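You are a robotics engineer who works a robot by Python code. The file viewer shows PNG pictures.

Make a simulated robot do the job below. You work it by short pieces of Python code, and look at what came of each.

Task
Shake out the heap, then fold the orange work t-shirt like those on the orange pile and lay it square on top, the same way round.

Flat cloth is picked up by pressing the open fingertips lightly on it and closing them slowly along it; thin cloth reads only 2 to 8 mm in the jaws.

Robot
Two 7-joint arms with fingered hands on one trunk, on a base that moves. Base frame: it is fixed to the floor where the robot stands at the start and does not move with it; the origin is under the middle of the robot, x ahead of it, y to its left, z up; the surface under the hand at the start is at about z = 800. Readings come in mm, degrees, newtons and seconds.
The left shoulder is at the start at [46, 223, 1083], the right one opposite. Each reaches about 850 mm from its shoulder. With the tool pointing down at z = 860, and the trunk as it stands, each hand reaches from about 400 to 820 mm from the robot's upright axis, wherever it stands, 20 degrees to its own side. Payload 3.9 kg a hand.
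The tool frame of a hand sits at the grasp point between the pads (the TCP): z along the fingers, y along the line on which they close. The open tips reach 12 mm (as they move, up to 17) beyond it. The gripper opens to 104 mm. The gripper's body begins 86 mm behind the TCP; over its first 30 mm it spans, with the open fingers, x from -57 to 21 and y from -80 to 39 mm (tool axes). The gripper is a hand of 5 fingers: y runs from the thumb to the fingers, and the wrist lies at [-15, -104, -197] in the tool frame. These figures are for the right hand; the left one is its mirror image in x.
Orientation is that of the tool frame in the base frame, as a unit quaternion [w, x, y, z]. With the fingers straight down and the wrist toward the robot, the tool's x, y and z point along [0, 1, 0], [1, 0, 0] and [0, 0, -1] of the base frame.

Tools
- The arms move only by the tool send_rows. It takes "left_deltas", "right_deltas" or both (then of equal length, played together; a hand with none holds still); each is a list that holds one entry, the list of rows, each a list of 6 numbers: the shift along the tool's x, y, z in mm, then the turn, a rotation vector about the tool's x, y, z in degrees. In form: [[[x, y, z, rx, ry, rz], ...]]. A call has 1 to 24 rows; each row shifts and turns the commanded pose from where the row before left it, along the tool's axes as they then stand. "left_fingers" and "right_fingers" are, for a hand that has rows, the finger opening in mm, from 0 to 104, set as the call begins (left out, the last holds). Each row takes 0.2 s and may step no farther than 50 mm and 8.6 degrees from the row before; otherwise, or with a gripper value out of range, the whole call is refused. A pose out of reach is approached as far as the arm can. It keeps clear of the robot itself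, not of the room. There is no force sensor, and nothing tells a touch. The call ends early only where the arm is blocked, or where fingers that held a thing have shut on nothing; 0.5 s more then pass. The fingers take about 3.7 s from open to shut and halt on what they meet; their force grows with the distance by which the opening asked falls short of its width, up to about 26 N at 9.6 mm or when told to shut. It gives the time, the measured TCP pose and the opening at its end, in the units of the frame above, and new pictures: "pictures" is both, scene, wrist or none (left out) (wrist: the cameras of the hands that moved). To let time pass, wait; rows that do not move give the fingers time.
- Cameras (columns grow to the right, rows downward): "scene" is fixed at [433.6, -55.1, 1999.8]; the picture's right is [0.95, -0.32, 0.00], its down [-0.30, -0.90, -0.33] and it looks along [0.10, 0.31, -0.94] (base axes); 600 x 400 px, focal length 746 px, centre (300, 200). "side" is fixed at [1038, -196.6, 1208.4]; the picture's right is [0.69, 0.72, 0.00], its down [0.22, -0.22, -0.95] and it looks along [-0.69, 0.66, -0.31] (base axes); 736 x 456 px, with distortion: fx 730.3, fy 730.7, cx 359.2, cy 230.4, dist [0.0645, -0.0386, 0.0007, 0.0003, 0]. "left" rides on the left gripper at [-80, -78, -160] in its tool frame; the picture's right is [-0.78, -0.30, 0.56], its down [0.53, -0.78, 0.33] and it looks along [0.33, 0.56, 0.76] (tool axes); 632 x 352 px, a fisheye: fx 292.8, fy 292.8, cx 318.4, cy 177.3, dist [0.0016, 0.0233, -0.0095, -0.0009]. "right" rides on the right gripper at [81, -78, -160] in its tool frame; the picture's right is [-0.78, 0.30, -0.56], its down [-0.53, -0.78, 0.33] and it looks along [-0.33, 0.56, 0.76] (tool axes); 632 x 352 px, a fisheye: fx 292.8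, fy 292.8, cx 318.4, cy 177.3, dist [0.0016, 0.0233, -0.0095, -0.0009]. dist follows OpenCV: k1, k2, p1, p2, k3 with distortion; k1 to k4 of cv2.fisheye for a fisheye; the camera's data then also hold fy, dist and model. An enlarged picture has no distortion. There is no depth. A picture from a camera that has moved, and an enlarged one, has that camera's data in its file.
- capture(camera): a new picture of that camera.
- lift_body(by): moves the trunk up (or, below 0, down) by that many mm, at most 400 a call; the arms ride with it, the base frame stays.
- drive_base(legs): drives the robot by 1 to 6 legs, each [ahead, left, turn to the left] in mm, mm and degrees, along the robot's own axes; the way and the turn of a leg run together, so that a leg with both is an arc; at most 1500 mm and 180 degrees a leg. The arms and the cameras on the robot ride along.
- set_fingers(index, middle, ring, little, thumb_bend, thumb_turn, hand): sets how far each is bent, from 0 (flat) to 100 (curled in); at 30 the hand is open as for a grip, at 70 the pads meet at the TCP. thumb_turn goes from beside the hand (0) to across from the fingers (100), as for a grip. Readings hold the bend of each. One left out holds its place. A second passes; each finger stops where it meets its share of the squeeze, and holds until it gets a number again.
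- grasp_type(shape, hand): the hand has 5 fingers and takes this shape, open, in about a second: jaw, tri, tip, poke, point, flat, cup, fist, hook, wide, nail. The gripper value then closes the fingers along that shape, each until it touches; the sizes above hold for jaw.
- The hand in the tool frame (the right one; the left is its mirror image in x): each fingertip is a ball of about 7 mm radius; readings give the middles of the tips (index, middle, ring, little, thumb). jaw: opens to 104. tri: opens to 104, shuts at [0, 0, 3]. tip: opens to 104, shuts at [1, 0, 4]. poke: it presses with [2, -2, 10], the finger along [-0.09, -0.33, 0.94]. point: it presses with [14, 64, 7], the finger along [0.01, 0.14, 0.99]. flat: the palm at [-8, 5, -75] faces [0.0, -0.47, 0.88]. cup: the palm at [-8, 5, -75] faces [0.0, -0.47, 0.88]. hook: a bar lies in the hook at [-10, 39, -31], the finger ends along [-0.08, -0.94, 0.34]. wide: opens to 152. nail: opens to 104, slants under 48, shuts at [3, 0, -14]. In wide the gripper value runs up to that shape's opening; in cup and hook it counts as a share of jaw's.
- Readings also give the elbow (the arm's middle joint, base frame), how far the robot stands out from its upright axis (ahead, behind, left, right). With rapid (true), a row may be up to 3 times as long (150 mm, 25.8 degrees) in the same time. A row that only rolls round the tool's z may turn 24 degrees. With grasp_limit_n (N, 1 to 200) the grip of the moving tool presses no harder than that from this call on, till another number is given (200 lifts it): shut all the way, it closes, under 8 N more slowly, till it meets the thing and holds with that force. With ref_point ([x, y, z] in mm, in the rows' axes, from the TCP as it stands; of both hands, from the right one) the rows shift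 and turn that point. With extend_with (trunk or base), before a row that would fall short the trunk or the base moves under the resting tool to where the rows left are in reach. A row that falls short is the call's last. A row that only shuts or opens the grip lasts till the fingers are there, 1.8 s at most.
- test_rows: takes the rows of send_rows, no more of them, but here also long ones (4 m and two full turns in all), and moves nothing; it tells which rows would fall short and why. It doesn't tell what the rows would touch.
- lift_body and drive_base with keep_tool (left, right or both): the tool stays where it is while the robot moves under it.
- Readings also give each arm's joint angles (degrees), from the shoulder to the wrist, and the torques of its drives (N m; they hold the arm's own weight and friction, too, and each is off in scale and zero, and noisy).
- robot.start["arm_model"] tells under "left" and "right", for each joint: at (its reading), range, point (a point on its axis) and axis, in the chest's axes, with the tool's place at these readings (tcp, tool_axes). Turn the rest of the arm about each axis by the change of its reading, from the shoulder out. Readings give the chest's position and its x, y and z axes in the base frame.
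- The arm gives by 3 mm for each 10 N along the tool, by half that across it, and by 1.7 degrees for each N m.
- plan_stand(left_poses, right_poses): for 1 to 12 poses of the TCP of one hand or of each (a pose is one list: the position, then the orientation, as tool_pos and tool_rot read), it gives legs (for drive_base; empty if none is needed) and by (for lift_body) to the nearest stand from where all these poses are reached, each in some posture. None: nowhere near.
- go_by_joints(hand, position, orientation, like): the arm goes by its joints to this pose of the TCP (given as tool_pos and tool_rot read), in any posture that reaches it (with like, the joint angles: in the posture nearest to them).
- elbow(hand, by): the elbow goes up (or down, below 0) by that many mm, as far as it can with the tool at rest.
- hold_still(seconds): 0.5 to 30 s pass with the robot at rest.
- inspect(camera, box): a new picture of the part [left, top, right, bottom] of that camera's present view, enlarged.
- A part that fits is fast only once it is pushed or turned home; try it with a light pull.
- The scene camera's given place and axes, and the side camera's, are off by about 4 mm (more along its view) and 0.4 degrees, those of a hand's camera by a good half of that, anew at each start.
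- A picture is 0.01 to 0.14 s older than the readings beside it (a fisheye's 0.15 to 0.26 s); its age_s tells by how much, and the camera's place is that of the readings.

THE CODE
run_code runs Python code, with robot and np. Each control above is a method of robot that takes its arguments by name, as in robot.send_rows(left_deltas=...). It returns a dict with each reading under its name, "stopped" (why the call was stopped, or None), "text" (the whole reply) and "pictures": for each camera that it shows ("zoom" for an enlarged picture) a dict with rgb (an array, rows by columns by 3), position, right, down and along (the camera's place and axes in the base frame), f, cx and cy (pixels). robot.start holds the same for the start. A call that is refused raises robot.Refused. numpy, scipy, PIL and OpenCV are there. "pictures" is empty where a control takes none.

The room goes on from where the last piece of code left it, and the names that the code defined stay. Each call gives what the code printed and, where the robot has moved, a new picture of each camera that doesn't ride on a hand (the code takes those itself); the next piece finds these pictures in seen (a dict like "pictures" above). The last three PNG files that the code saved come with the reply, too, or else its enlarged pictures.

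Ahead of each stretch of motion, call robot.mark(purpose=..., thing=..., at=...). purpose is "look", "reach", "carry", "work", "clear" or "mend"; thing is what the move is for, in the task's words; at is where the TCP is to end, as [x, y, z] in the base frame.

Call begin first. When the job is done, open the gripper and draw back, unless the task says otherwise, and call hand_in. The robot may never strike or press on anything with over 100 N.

Request:
begin()

```text
The code runs in /workdir/runs/start0.
t: 0.0
left_tool_pos: [403.6, 417.6, 1120.5]
left_tool_rot: [0.0, 0.707, 0.707, 0.0]
left_gripper_width: 103.7
left_shape: jaw
left_bend: [30.0, 30.0, 30.0, 30.0, 30.0, 97.0]
left_fingertips: [[-6.3, 57.4, 2.4], [11.4, 59.1, 4.3], [27.6, 60.2, 1.0], [42.8, 57.3, -19.1], [0.4, -58.3, 2.3]]
left_joint angles: [17.4, 107.0, 22.3, 108.1, 102.7, -80.3, 24.1]
left_joint torques: [5.66, 12.42, 6.82, -1.57, -0.39, 0.69, -0.08]
left_elbow: [46.0, 534.0, 1188.0]
right_tool_pos: [435.1, 42.3, 1066.5]
right_tool_rot: [-0.001, 0.708, 0.706, -0.001]
right_gripper_width: 103.7
right_shape: jaw
right_bend: [30.0, 30.0, 30.0, 30.0, 30.0, 97.0]
right_fingertips: [[5.5, 58.2, 3.3], [-10.0, 59.2, 4.2], [-28.5, 58.8, 0.4], [-42.8, 56.8, -19.2], [0.0, -58.8, 2.0]]
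right_joint angles: [118.6, 11.9, -78.1, 104.4, -102.9, 101.9, -90.3]
right_joint torques: [13.45, 0.24, 8.94, -4.19, -0.9, -0.43, -0.4]
right_elbow: [347.0, -272.0, 1205.0]
trunk travel left (down, up): [-204.0, 187.0]
robot x, y, heading: [0.6, -0.9, 0.0]
stands out: [510.0, 410.0, 610.0, 330.0]
chest position: [7.3, 2.2, 1087.9]
chest axes: [[0.992, -0.0003, -0.1263], [0.0, 1.0, -0.0021], [0.1263, 0.002, 0.992]]
at 0 s; pictures: scene, side
```

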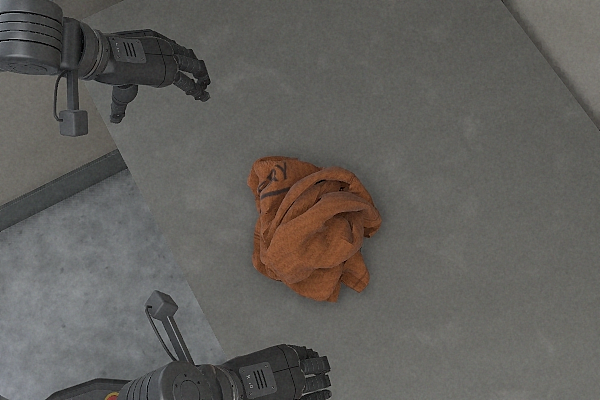

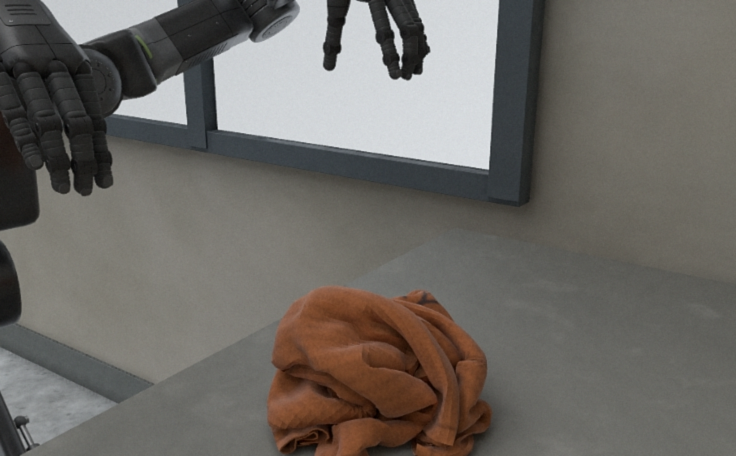

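```python
from PIL import Image
import json
print(robot.start.keys())
print(robot.start['arm_model'])
for c in ['left','right']:
    r=robot.capture(camera=c)
    p=r['pictures'][c]
    print({k:v for k,v in p.items() if k!='rgb'})
    Image.fromarray(p['rgb']).resize((1264,704),Image.LANCZOS).save(c+'.png')
r=robot.inspect(camera='scene',box=[220,130,420,330])
print(r['text'])
Image.fromarray(r['pictures']['zoom']['rgb']).save('z.png')
```

```text
dict_keys(['stopped', 'text', 't', 'left_tool_pos', 'left_tool_rot', 'left_gripper_width', 'left_shape', 'left_bend', 'left_fingertips', 'left_joint angles', 'left_joint torques', 'left_elbow', 'right_tool_pos', 'right_tool_rot', 'right_gripper_width', 'right_shape', 'right_bend', 'right_fingertips', 'right_joint angles', 'right_joint torques', 'right_elbow', 'trunk travel left (down, up)', 'robot x, y, heading', 'stands out', 'chest position', 'chest axes', 'pictures', 'arm_model'])
{'left': {'at': [17.44, 106.95, 22.33, 108.13, 102.71, -80.34, 24.11], 'range': [[-66.0, 170.0], [-23.0, 147.0], [-147.0, 147.0], [2.0, 144.0], [-164.0, 164.0], [-115.0, 115.0], [-172.0, 172.0]], 'point': [[39.0, 151.3, 0.8], [39.0, 220.8, 1.0], [30.3, 314.8, 28.5], [25.6, 531.8, 105.2], [102.5, 510.2, 163.4], [259.2, 427.1, 267.5], [297.6, 427.3, 228.1]], 'axis': [[0.0003, -1.0, -0.002], [0.9538, -0.0004, 0.3005], [0.0878, -0.956, -0.28], [0.6282, 0.2713, -0.7292], [-0.762, 0.4037, -0.5063], [-0.2914, -0.912, -0.2887], [-0.6979, -0.0037, 0.7162]], 'slides': [False, False, False, False, False, False, False], 'tcp': [387.8, 413.0, 85.0], 'tool_axes': [[-0.0013, 1.0, 0.004], [0.992, 0.0008, 0.1264], [0.1264, 0.0041, -0.992]]}, 'right': {'at': [118.56, 11.92, -78.08, 104.36, -102.94, 101.88, -90.29], 'range': [[-66.0, 170.0], [-23.0, 147.0], [-147.0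, 147.0], [2.0, 144.0], [-164.0, 164.0], [-115.0, 115.0], [-172.0, 172.0]], 'point': [[39.1, -155.8, 0.2], [39.1, -225.3, 0.1], [123.5, -245.7, 46.1], [322.1, -274.1, 159.0], [325.8, -178.7, 184.5], [297.6, 22.5, 216.4], [335.9, 22.6, 177.0]], 'axis': [[0.0003, -1.0, -0.002], [0.4789, 0.0019, -0.8779], [0.859, -0.2073, 0.4681], [-0.5059, -0.2039, 0.8381], [-0.1372, 0.9783, 0.1552], [-0.7166, 0.0101, -0.6974], [0.6974, 0.001, -0.7167]], 'slides': [False, False, False, False, False, False, False], 'tcp': [426.0, 37.9, 33.9], 'tool_axes': [[0.003, 1.0, 0.0043], [0.9921, -0.0035, 0.1257], [0.1257, 0.0039, -0.9921]]}}
{'position': array([ 325.7,  337.8, 1282.6]), 'right': array([-0.2974, -0.7759, -0.5563]), 'down': array([-0.7774,  0.5351, -0.3308]), 'along': array([ 0.5544,  0.3341, -0.7623]), 'f': 292.8, 'cx': 318.4, 'cy': 177.3, 'fy': 292.8, 'dist': array([ 0.0016,  0.0233, -0.0095, -0.0009]), 'model': 'fisheye', 'age_s': 0.195}
{'position': array([ 357. ,  121.9, 1226.7]), 'right': array([ 0.294 , -0.7774,  0.556 ]), 'down': array([-0.7802, -0.5313, -0.3303]), 'along': array([ 0.5521, -0.3367, -0.7628]), 'f': 292.8, 'cx': 318.4, 'cy': 177.3, 'fy': 292.8, 'dist': array([ 0.0016,  0.0233, -0.0095, -0.0009]), 'model': 'fisheye', 'age_s': 0.234}
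2.00 times; it has an f, cx and cy of its own
at 0 s; pictures: left.png, right.png, z.png
```

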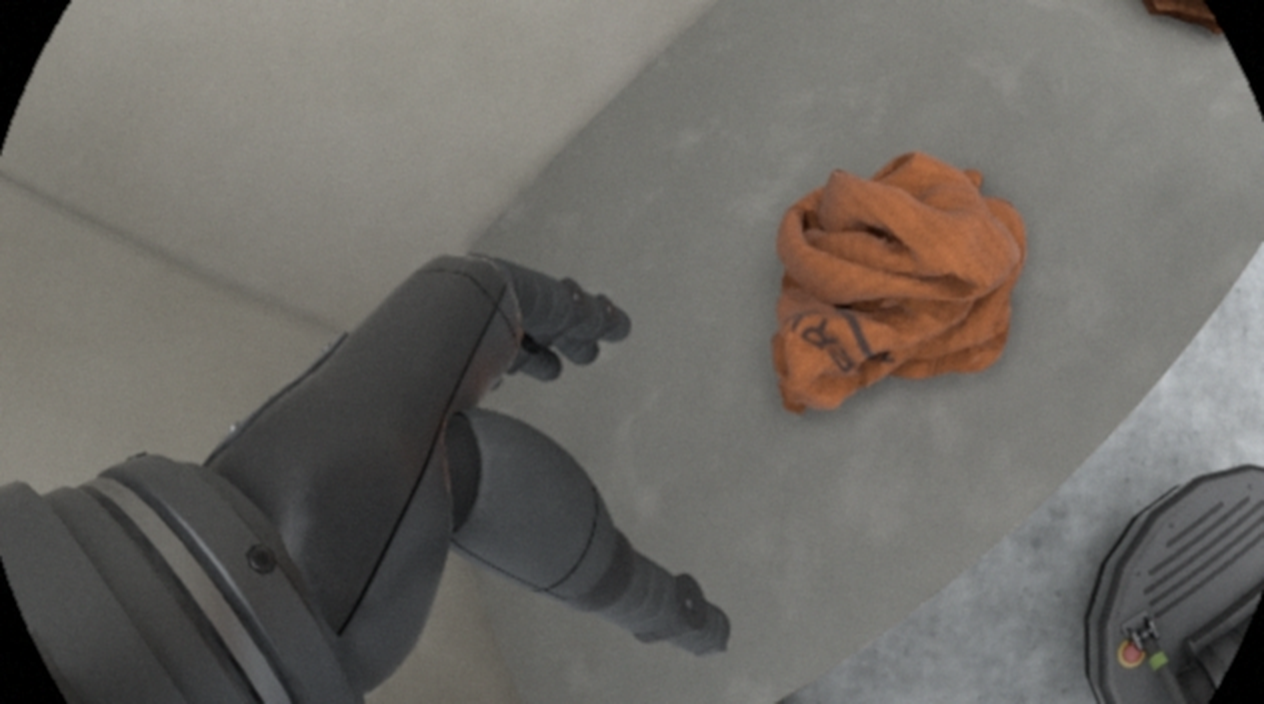

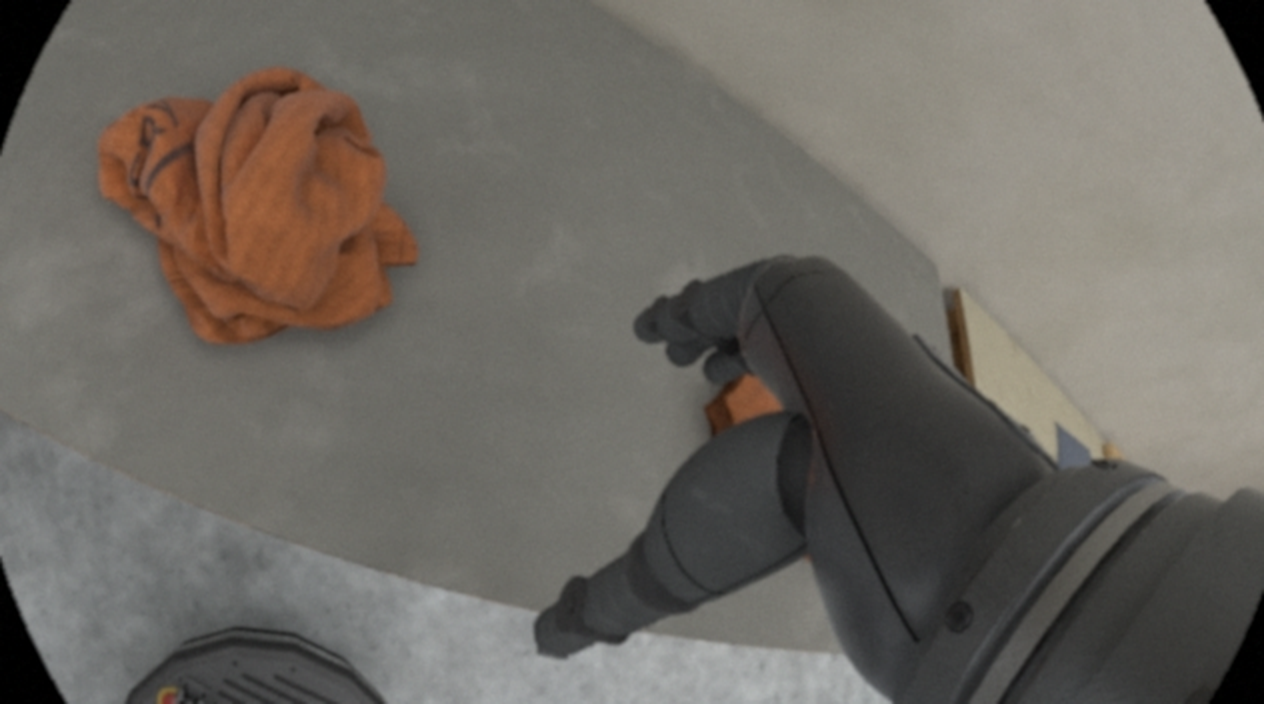

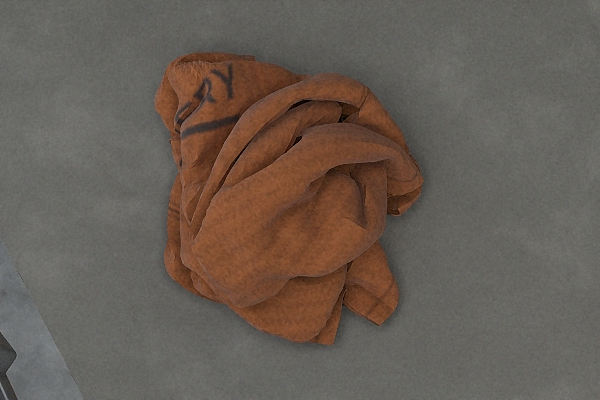

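```python
import cv2, time
from scipy.spatial.transform import Rotation as Rot, Slerp
def proj(p,P):
    P=np.asarray(P,float); d=P-np.asarray(p['position'])
    x=d@np.asarray(p['right']); y=d@np.asarray(p['down']); z=d@np.asarray(p['along'])
    fy=p.get('fy',p['f']); m=p.get('model',None)
    if m=='fisheye':
        r=np.hypot(x,y)+1e-9; th=np.arctan2(r,z); k=p['dist']
        td=th*(1+k[0]*th**2+k[1]*th**4+k[2]*th**6+k[3]*th**8)
        u=p['cx']+p['f']*td*x/r; v=p['cy']+fy*td*y/r
        bad=th>1.35
    else:
        a=x/z;b=y/z; bad=z<=0
        if 'dist' in p and p['dist'] is not None and len(p['dist'])>=5:
            k1,k2,p1,p2,k3=p['dist']; r2=a*a+b*b
            bad=bad|(r2>0.8)
            s=1+k1*r2+k2*r2**2+k3*r2**3
            a,b=a*s+2*p1*a*b+p2*(r2+2*a*a), b*s+p1*(r2+2*b*b)+2*p2*a*b
        u=p['cx']+p['f']*a; v=p['cy']+fy*b
    return np.where(bad,-1e4,u),np.where(bad,-1e4,v)
def ray(p,u,v):
    fy=p.get('fy',p['f']); a=(u-p['cx'])/p['f']; b=(v-p['cy'])/fy
    if p.get('model')=='fisheye':
        td=np.hypot(a,b)+1e-9; k=p['dist']; th=td
        for i in range(30): th=td/(1+k[0]*th**2+k[1]*th**4+k[2]*th**6+k[3]*th**8)
        d=np.array([np.sin(th)*a/td,np.sin(th)*b/td,np.cos(th)])
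    else:
        if 'dist' in p and p['dist'] is not None and len(p['dist'])>=5:
            a,b=cv2.undistortPoints(np.array([[[a,b]]],float),np.eye(3),np.array(p['dist']))[0,0]
        d=np.array([a,b,1.])
    D=d[0]*np.asarray(p['right'])+d[1]*np.asarray(p['down'])+d[2]*np.asarray(p['along'])
    return np.asarray(p['position'],float),D/np.linalg.norm(D)
def onz(p,u,v,z=800):
    o,d=ray(p,u,v); return o+d*(z-o[2])/d[2]
def tri(*obs):
    A=np.zeros((3,3));b=np.zeros(3);rs=[]
    for p,u,v in obs:
        o,d=ray(p,u,v);M=np.eye(3)-np.outer(d,d);A+=M;b+=M@o;rs.append((o,M))
    X=np.linalg.solve(A,b)
    return X.round(1),[round(float(np.linalg.norm(M@(X-o))),1) for o,M in rs]
def top(p,xr=(200,1100),yr=(-700,900),z=800,s=0.8,grid=100,name=None):
    # picture: up = +x, left = +y
    H=int((xr[1]-xr[0])*s);W=int((yr[1]-yr[0])*s)
    X=xr[1]-(np.arange(H)+.5)/s;Y=yr[1]-(np.arange(W)+.5)/s
    P=np.stack([X[:,None]+0*Y[None],Y[None]+0*X[:,None],np.full((H,W),z)],-1)
    u,v=proj(p,P)
    im=cv2.remap(np.ascontiguousarray(p['rgb']),u.astype('f4'),v.astype('f4'),cv2.INTER_CUBIC)
    if grid:
        ov=im.copy()
        for x in range(int(np.ceil(xr[0]/grid))*grid,int(xr[1])+1,grid):
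            r=int((xr[1]-x)*s);cv2.line(ov,(0,r),(W,r),(255,255,255),1);cv2.putText(im,str(x),(2,r-2),0,.4,(255,255,0),1);cv2.putText(ov,str(x),(2,r-2),0,.4,(255,255,0),1)
        for y in range(int(np.ceil(yr[0]/grid))*grid,int(yr[1])+1,grid):
            c=int((yr[1]-y)*s);cv2.line(ov,(c,0),(c,H),(255,255,255),1);cv2.putText(im,str(y),(c+2,12),0,.4,(255,255,0),1);cv2.putText(ov,str(y),(c+2,12),0,.4,(255,255,0),1)
        im=cv2.addWeighted(im,.78,ov,.22,0)
    if name: Image.fromarray(im).save(name)
    return im
def cap(c): return robot.capture(camera=c)['pictures'][c]
P0={c:cap(c) for c in ['scene','side','left','right']}
for c in ['scene','side']: print({k:v for k,v in P0[c].items() if k!='rgb'})
top(P0['scene'],xr=(100,1300),yr=(-1000,1000),s=.6,name='a.png')
top(P0['left'],xr=(100,1300),yr=(-1000,1000),s=.6,name='b.png')
top(P0['right'],xr=(100,1300),yr=(-1000,1000),s=.6,name='c.png')
```

```text
{'position': array([ 433.6,  -55.1, 1999.8]), 'right': array([ 0.9486, -0.3166,  0.    ]), 'down': array([-0.2988, -0.8952, -0.3307]), 'along': array([ 0.1047,  0.3137, -0.9437]), 'f': 746.4, 'cx': 300.0, 'cy': 200.0, 'age_s': 0.083}
{'position': array([1038. , -196.6, 1208.4]), 'right': array([0.693 , 0.7209, 0.    ]), 'down': array([ 0.2238, -0.2151, -0.9506]), 'along': array([-0.6853,  0.6588, -0.3104]), 'f': 730.3, 'cx': 359.2, 'cy': 230.4, 'fy': 730.7, 'dist': array([ 0.0645, -0.0386,  0.0007,  0.0003,  0.    ]), 'model': 'radial', 'age_s': 0.11}
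at 0 s; pictures: a.png, b.png, c.png
```

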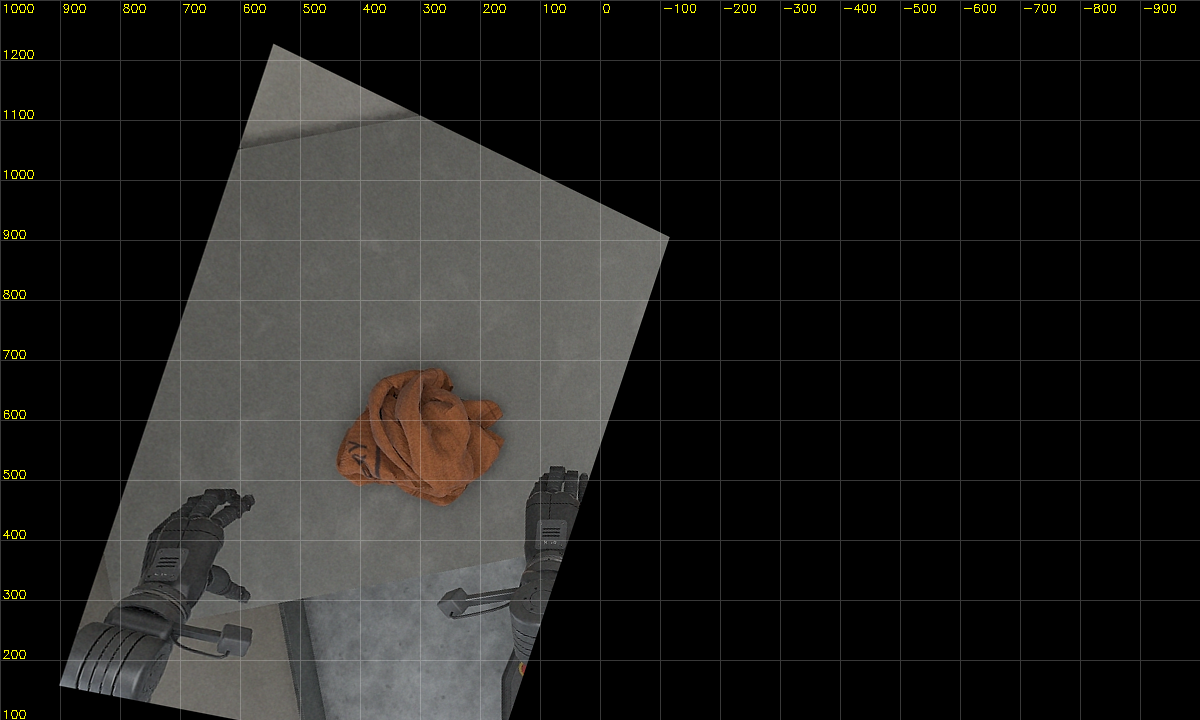

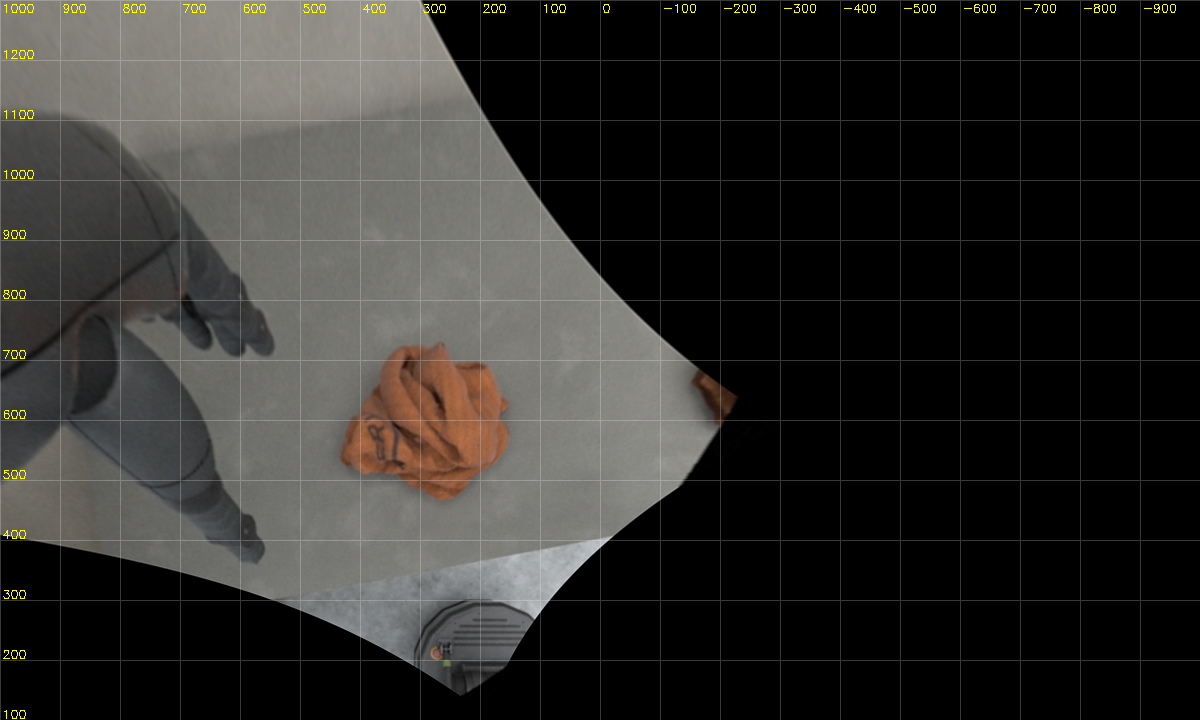

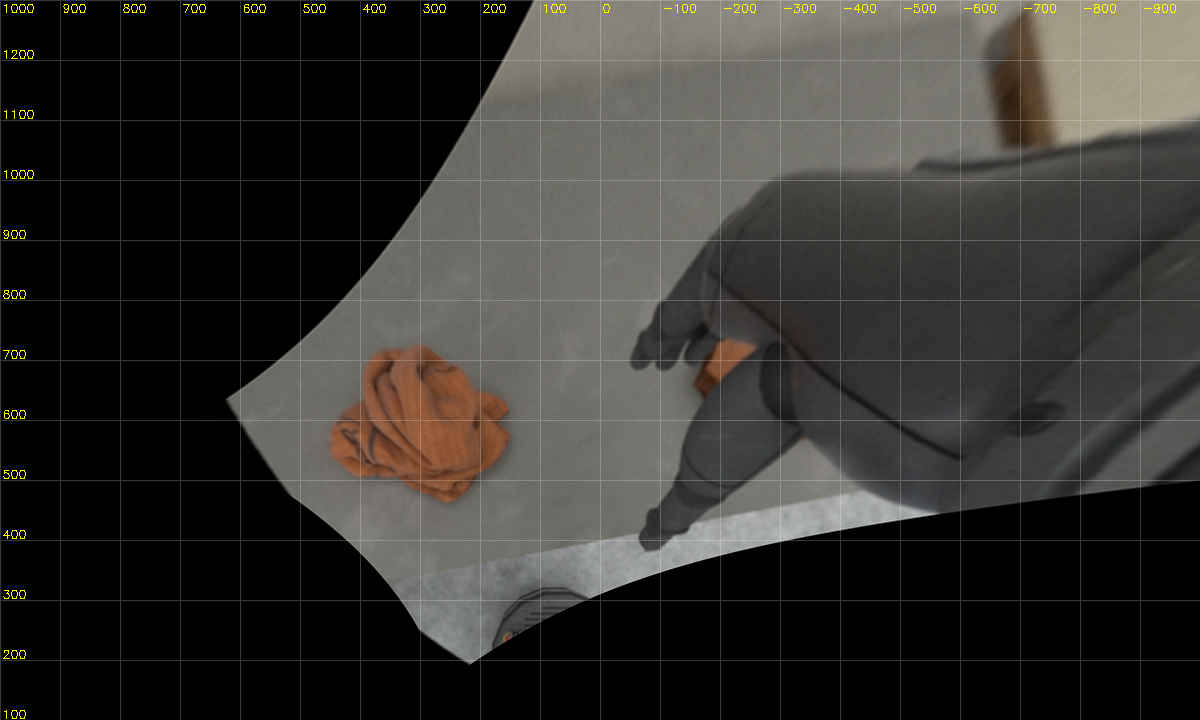

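```python
def q2R(q): return Rot.from_quat([q[1],q[2],q[3],q[0]])
def R2q(R):
    x,y,z,w=R.as_quat(); return [float(w),float(x),float(y),float(z)]
RD=Rot.from_matrix(np.array([[0,1,0],[1,0,0],[0,0,-1]]).T)
def ori(yaw=0,pitch=0,roll=0):
    # yaw about base z; pitch>0 swings the fingers forward/up; roll about the hand's forward axis (>0: fingers toward left)
    return Rot.from_euler('z',yaw,degrees=True)*Rot.from_euler('x',roll,degrees=True)*Rot.from_euler('y',-pitch,degrees=True)*RD
S={'last':robot.start}
CMD={}
def sync(r=None,hands=('left','right')):
    r=r or S['last']
    for h in hands: CMD[h]=(np.array(r[h+'_tool_pos'],float),q2R(r[h+'_tool_rot']))
sync()
def st(r=None):
    r=r or S['last']
    print('t',r['t'],'stopped',r['stopped'],'base',r['robot x, y, heading'],'trunk',r['trunk travel left (down, up)'])
    for h in ('left','right'):
        R=q2R(r[h+'_tool_rot']).as_matrix()
        print(' ',h,r[h+'_tool_pos'],'y',R[:,1].round(2),'z',R[:,2].round(2),'w',r[h+'_gripper_width'],'elb',r[h+'_elbow'],'q',np.round(r[h+'_joint angles']).astype(int).tolist(),'err',(np.array(r[h+'_tool_pos'])-CMD[h][0]).round(1))
def dense(start,wps,N=200):
    P=[start[0]];Rs=[start[1]]
    for w in wps:
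        P.append(np.array(w[0],float) if w[0] is not None else P[-1]); Rs.append(w[1] if w[1] is not None else Rs[-1])
    return P,Rs
def plan(L=None,R=None,v=45,w=7.5,ease=True,n=None):
    # L,R: lists of (pos,rot) waypoints, equal length where both are given; returns pose lists per row
    H={h:dense(CMD[h],x) for h,x in (('left',L),('right',R)) if x is not None}
    K=len(next(iter(H.values()))[0])-1
    vs=v if np.ndim(v) else [v]*K
    cost=[max(max(np.linalg.norm(P[k+1]-P[k])/vs[k],np.degrees((Rs[k].inv()*Rs[k+1]).magnitude())/w) for P,Rs in H.values())+1e-6 for k in range(K)]
    cum=np.r_[0,np.cumsum(cost)];T=cum[-1]
    if n is None: n=int(np.ceil(T+(0.9 if ease and T>1.5 else 0)-1e-3)); n=max(n,1)
    wt=np.ones(n)
    if ease and n>2: wt[0]=wt[-1]=.55
    s=np.cumsum(wt)/wt.sum()*T
    out={}
    for h,(P,Rs) in H.items():
        o=[]
        for x in s:
            k=min(np.searchsorted(cum,x-1e-9,side='right')-1,K-1);f=min(1,(x-cum[k])/cost[k])
            o.append((P[k]+(P[k+1]-P[k])*f,Rs[k]*Rot.from_rotvec((Rs[k].inv()*Rs[k+1]).as_rotvec()*f)))
        out[h]=o
    return out
def torows(h,poses,start=None):
    p,R=start or CMD[h];rows=[]
    for p2,R2 in poses:
        rows.append([float(a) for a in np.r_[R.inv().apply(p2-p),np.degrees((R.inv()*R2).as_rotvec())]]);p,R=p2,R2
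    return rows
def play(out,lf=None,rf=None,**kw):
    n=len(next(iter(out.values())))
    for i in range(0,n,24):
        a={h+'_deltas':[torows(h,o[i:i+24])] for h,o in out.items()}
        if i==0:
            if lf is not None:a['left_fingers']=lf
            if rf is not None:a['right_fingers']=rf
        r=robot.send_rows(**a,**kw);S['last']=r
        for h,o in out.items(): CMD[h]=o[min(i+23,n-1)]
        bad=r['stopped'] or any(np.linalg.norm(np.array(r[h+'_tool_pos'])-CMD[h][0])>15 for h in out)
        if bad:
            print('!!',r['text'][-700:]); sync(r,tuple(out)); return r
    return r
def mv(L=None,R=None,lf=None,rf=None,v=45,w=7.5,n=None,ease=True,**kw):
    return play(plan(L,R,v,w,ease,n),lf,rf,**kw)
def test(L=None,R=None):
    a={}
    for h,x in (('left',L),('right',R)):
        if x is not None:
            P,Rs=dense(CMD[h],x);a[h+'_deltas']=[torows(h,list(zip(P[1:],Rs[1:])))]
    t=robot.test_rows(**a)['text'];print(t);return t
def save(p,name,k=1):
    im=Image.fromarray(p['rgb'] if isinstance(p,dict) else p)
    if k!=1: im=im.resize((int(im.width*k),int(im.height*k)),Image.LANCZOS)
    im.save(name)
def zoom(c,box,name=None,k=1):
    p=robot.inspect(camera=c,box=[int(b) for b in box])['pictures']['zoom']
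    if name: save(p,name,k)
    return p
print('wall base',onz(P0['scene'],0,232,0),onz(P0['scene'],127,168,0))
print('edge',onz(P0['scene'],117,150),onz(P0['scene'],225,355),'far',onz(P0['scene'],503,0),onz(P0['scene'],600,128))
print(tri((P0['scene'],117,150),(P0['scene'],117.01,150)) if 0 else '')
test(R=[([460,-300,1080],ori(-35))])
```

```text
wall base [-170.55099161  785.36435732    0.        ] [213.38956505 860.24818055   0.        ]
edge [293.17433921 532.45412983 800.        ] [371.18207579 134.0621826  800.        ] far [1054.84593024  600.81438102  800.        ] [1110.9954335   303.87019907  800.        ]

every row is in reach
right fingertips at the last pose, as now bent (base frame): [[510.0, -329.0, 1078.0], [501.0, -344.0, 1077.0], [491.0, -358.0, 1081.0], [481.0, -369.0, 1100.0], [411.0, -267.0, 1079.0]]
at 0 s; pictures: scene, side
```

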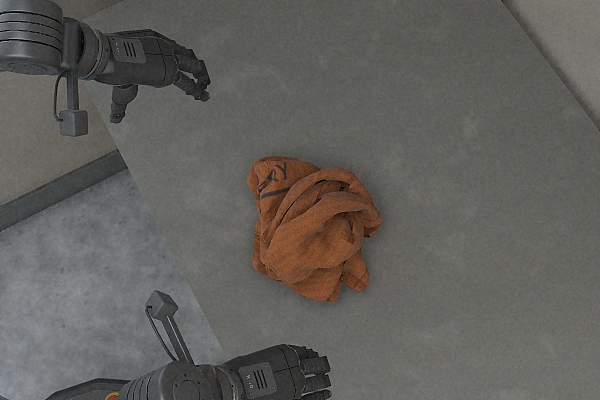

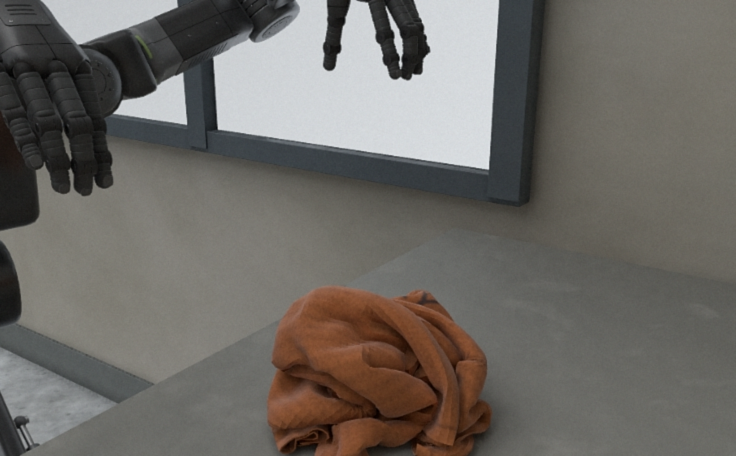

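```python
robot.mark(purpose='look',thing='orange pile',at=[460,-300,1080])
mv(R=[([460,-300,1080],ori(-35))]);st()
P1=cap('right');save(P1,'a.png',2)
top(P1,xr=(350,1300),yr=(-1000,200),z=830,s=.9,name='b.png')
```

```text
t 2.8 stopped None base [0.6, -0.9, 0.0] trunk [-204.0, 187.0]
  left [403.2, 417.1, 1120.9] y [ 1.  0. -0.] z [-0.  0. -1.] w 103.7 elb [46.0, 535.0, 1186.0] q [18, 107, 22, 108, 103, -80, 24] err [-0.4 -0.5  0.4]
  right [459.2, -300.8, 1080.7] y [ 0.82 -0.57 -0.  ] z [-0.  0. -1.] w 103.7 elb [204.0, -492.0, 1185.0] q [130, 59, -92, 114, -101, 106, -96] err [-0.8 -0.8  0.7]
at 3 s; pictures: scene, side, a.png, b.png
```

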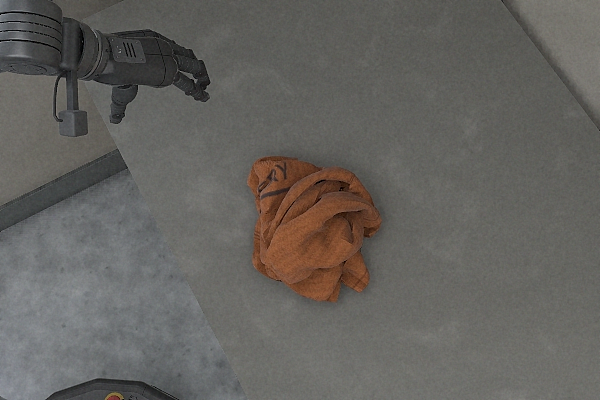

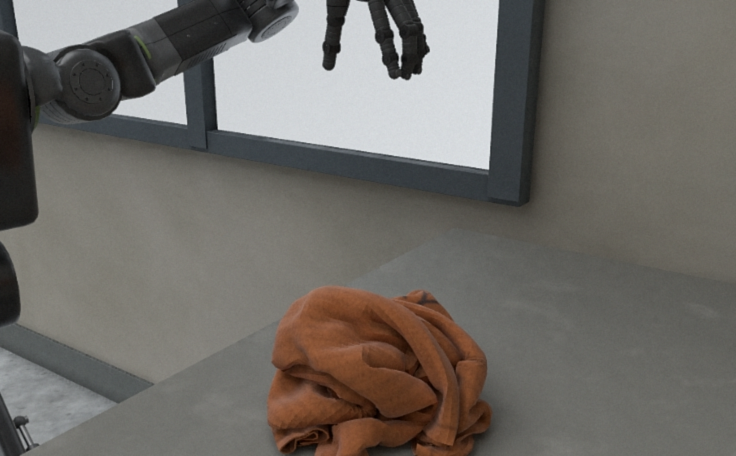

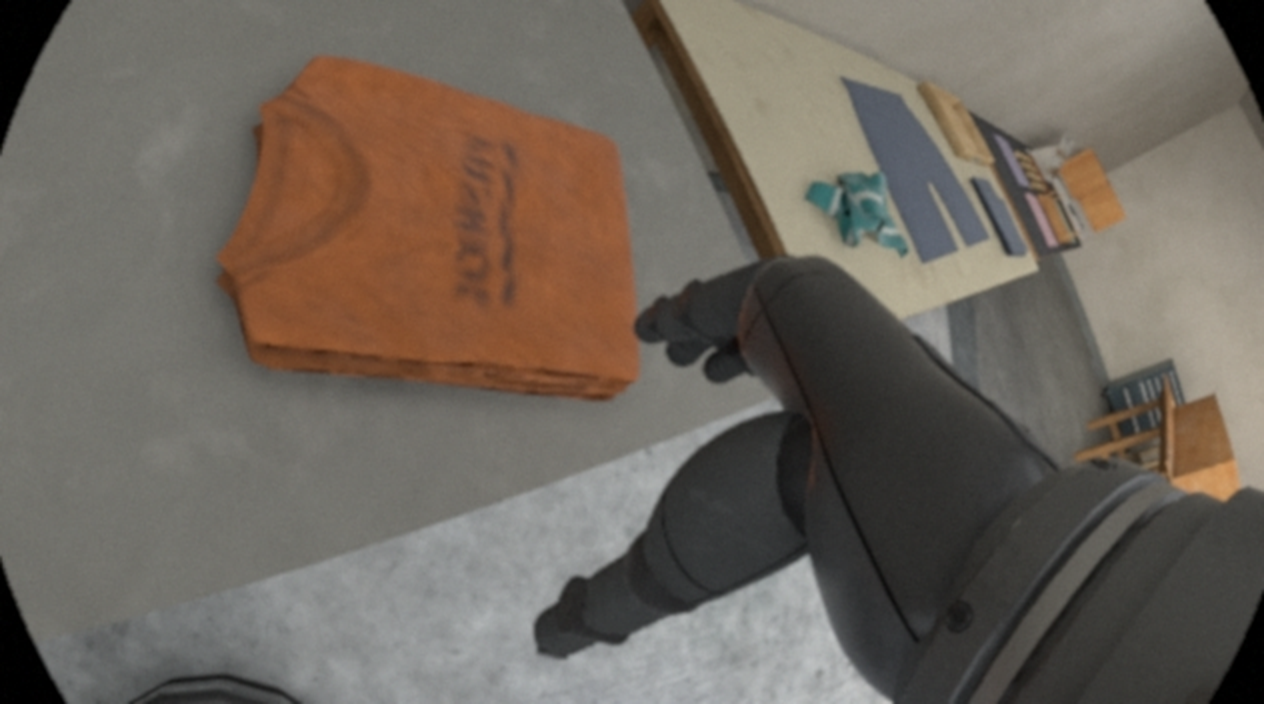

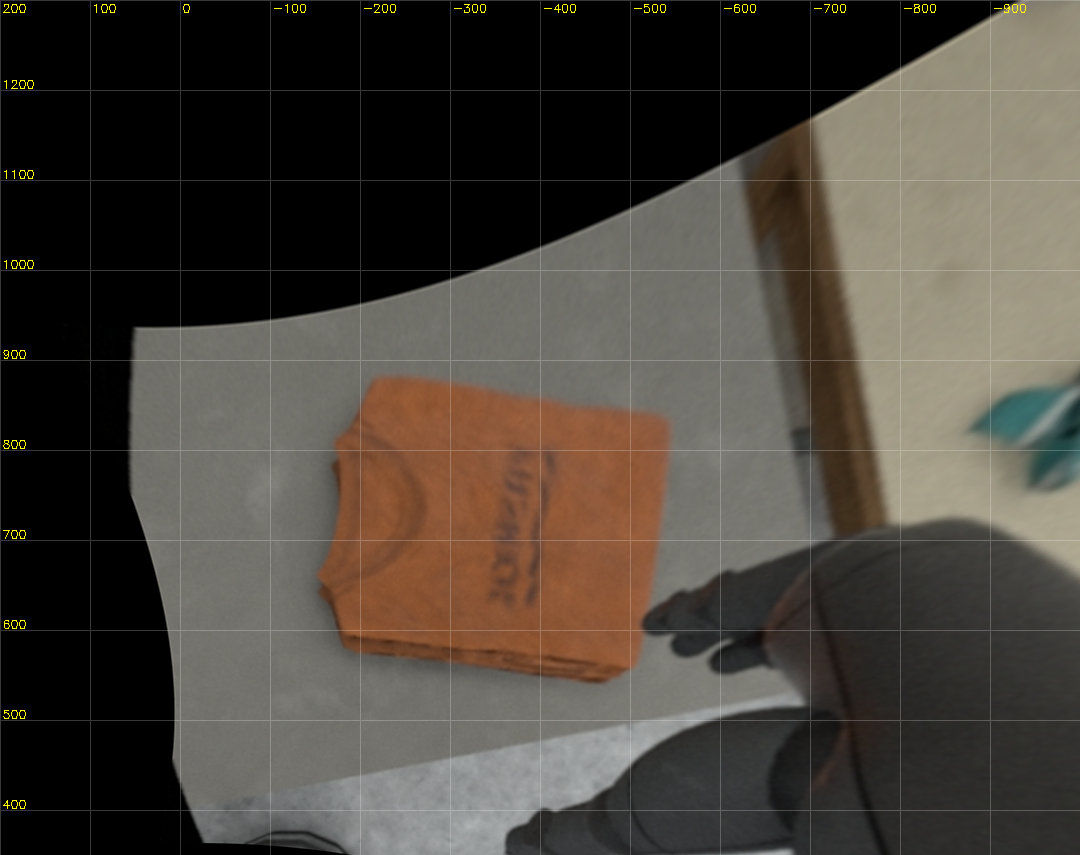

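```python
Z1=zoom('right',[95,15,335,215],'a.png',2)
Z2=zoom('right',[100,140,220,210],'b.png',2)
Z3=zoom('right',[215,150,335,215],'c.png',2)
for z in (Z1,Z2,Z3):print(z['rgb'].shape,z['f'])
```

```text
(632, 632, 3) 548.9
(632, 632, 3) 1103.4
(632, 632, 3) 1478.2
at 3 s; pictures: a.png, b.png, c.png
```

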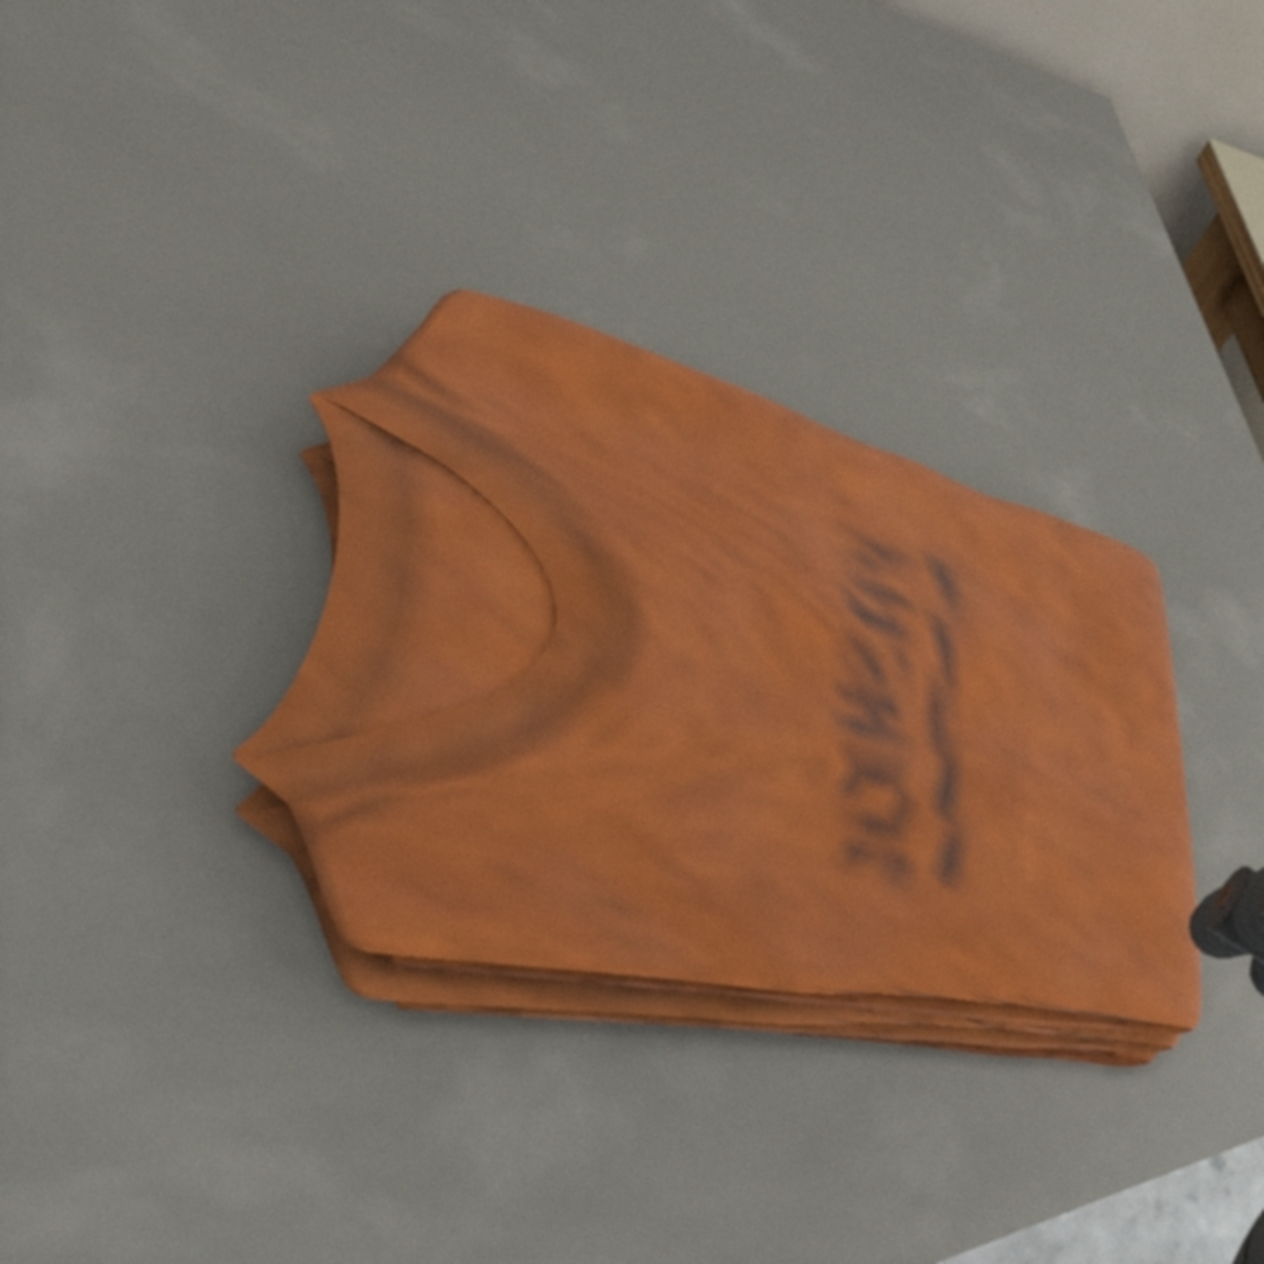

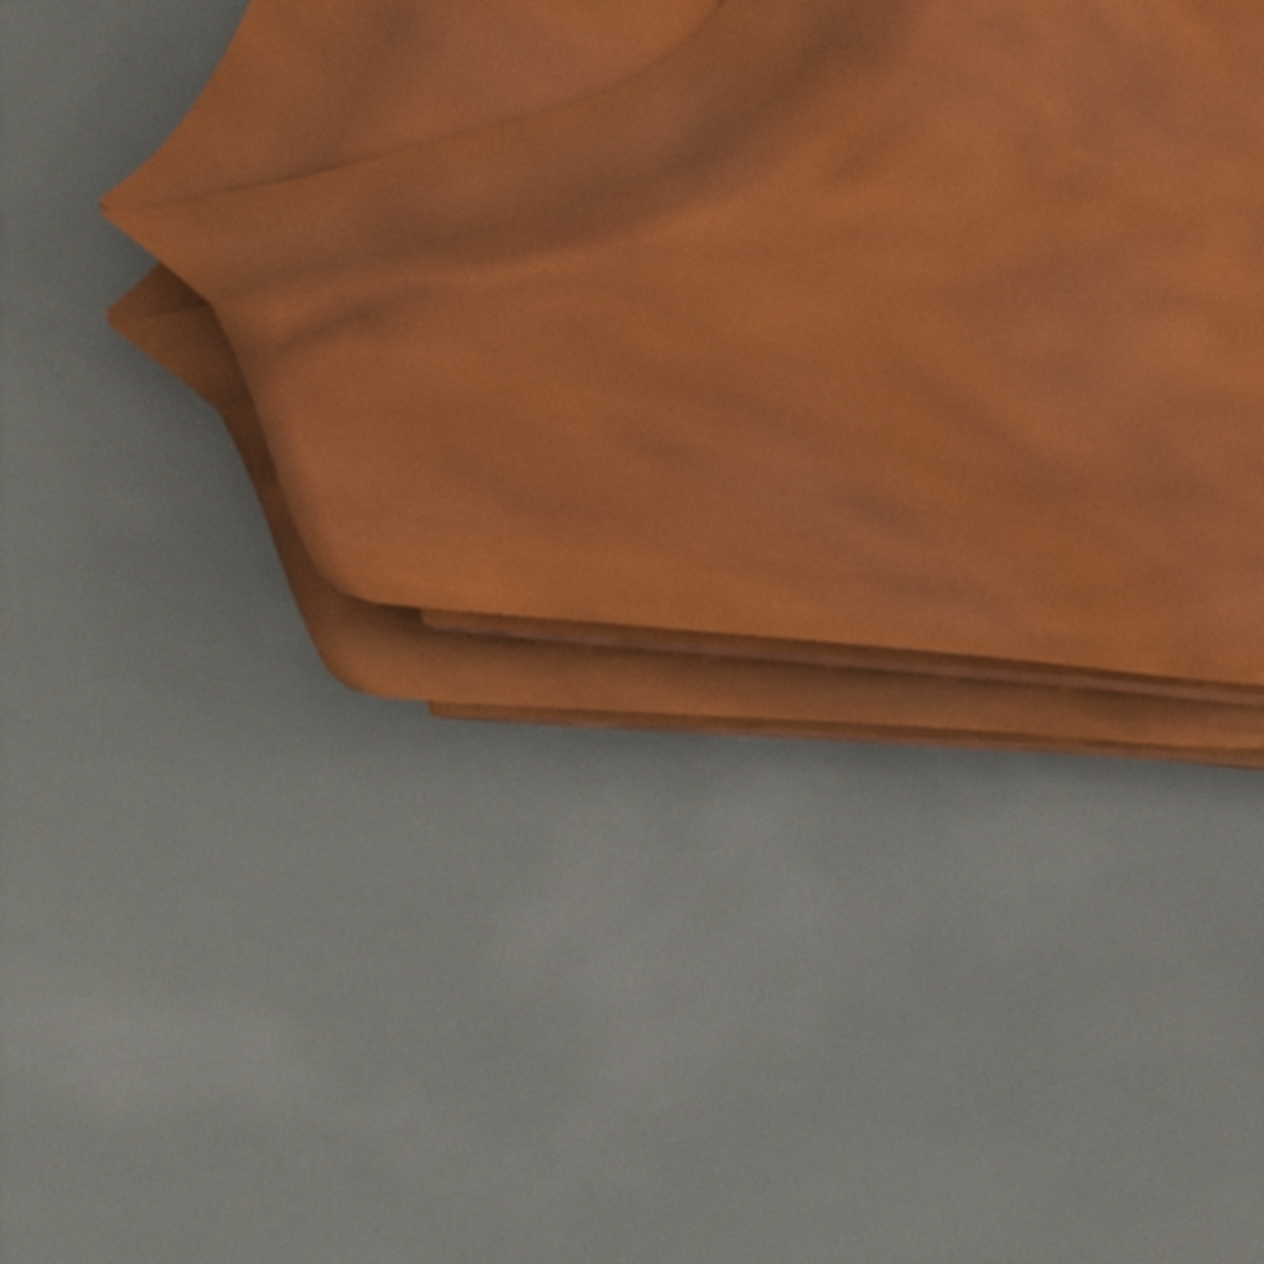

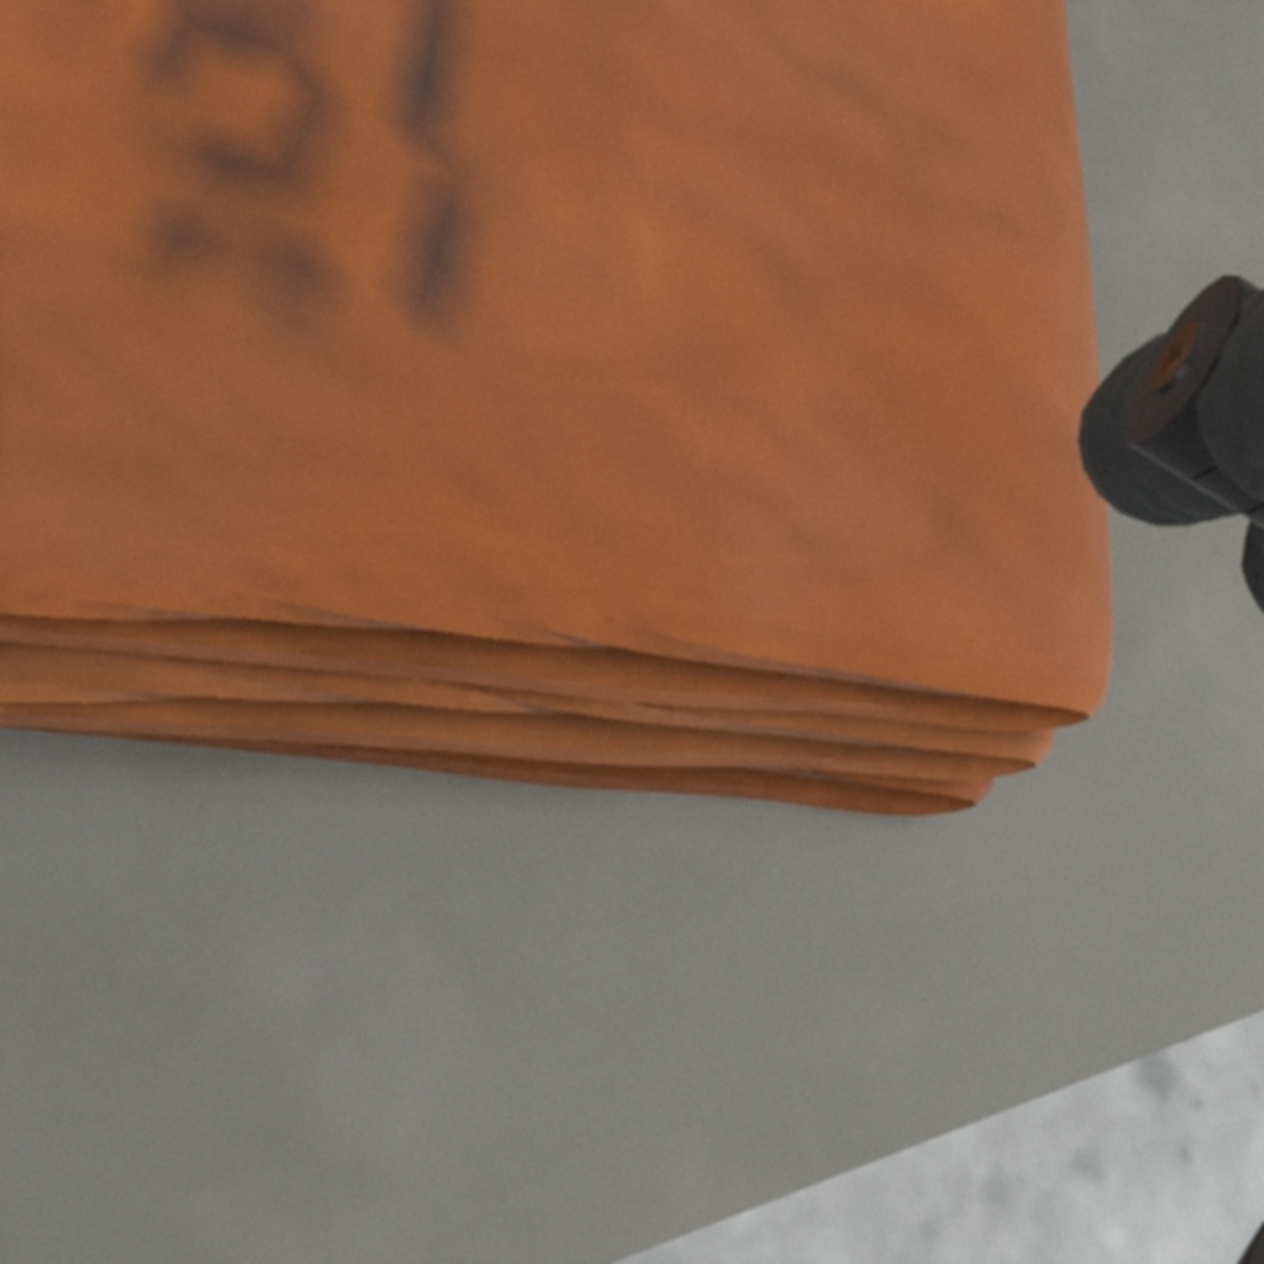

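```python
print('upper tip',tri((Z1,235/2,755/2),(P0['right'],722/2,396/2)))
print('lower tip',tri((Z1,236/2,810/2),(P0['right'],704/2,407/2)))
for z in (835,845,855):
    print(z,[onz(Z1,u/2,v/2,z)[:2].round().tolist() for u,v in [(235,755),(311,397),(360,950),(455,290),(1155,560),(1197,1028)]])
print('bottom',[onz(Z1,u/2,v/2,802)[:2].round().tolist() for u,v in [(400,1008),(1130,1064)]])
Za=zoom('scene',[240,145,400,305],'a.png',2)
Zb=zoom('side',[255,275,505,456],'b.png',1.7)
Zc=zoom('left',[375,65,525,215],'c.png',1.7)
```

```text
upper tip (array([ 660.5, -153.3,  829.7]), [0.4, 0.4])
lower tip (array([ 653.2, -151.6,  806.7]), [1.1, 1.1])
835 [[657.0, -154.0], [803.0, -172.0], [592.0, -185.0], [872.0, -216.0], [828.0, -542.0], [554.0, -502.0]]
845 [[652.0, -155.0], [794.0, -172.0], [589.0, -185.0], [861.0, -216.0], [819.0, -533.0], [551.0, -494.0]]
855 [[647.0, -156.0], [785.0, -173.0], [585.0, -185.0], [851.0, -215.0], [809.0, -525.0], [549.0, -487.0]]
bottom [[584.0, -195.0], [547.0, -482.0]]
at 3 s; pictures: a.png, b.png, c.png
```

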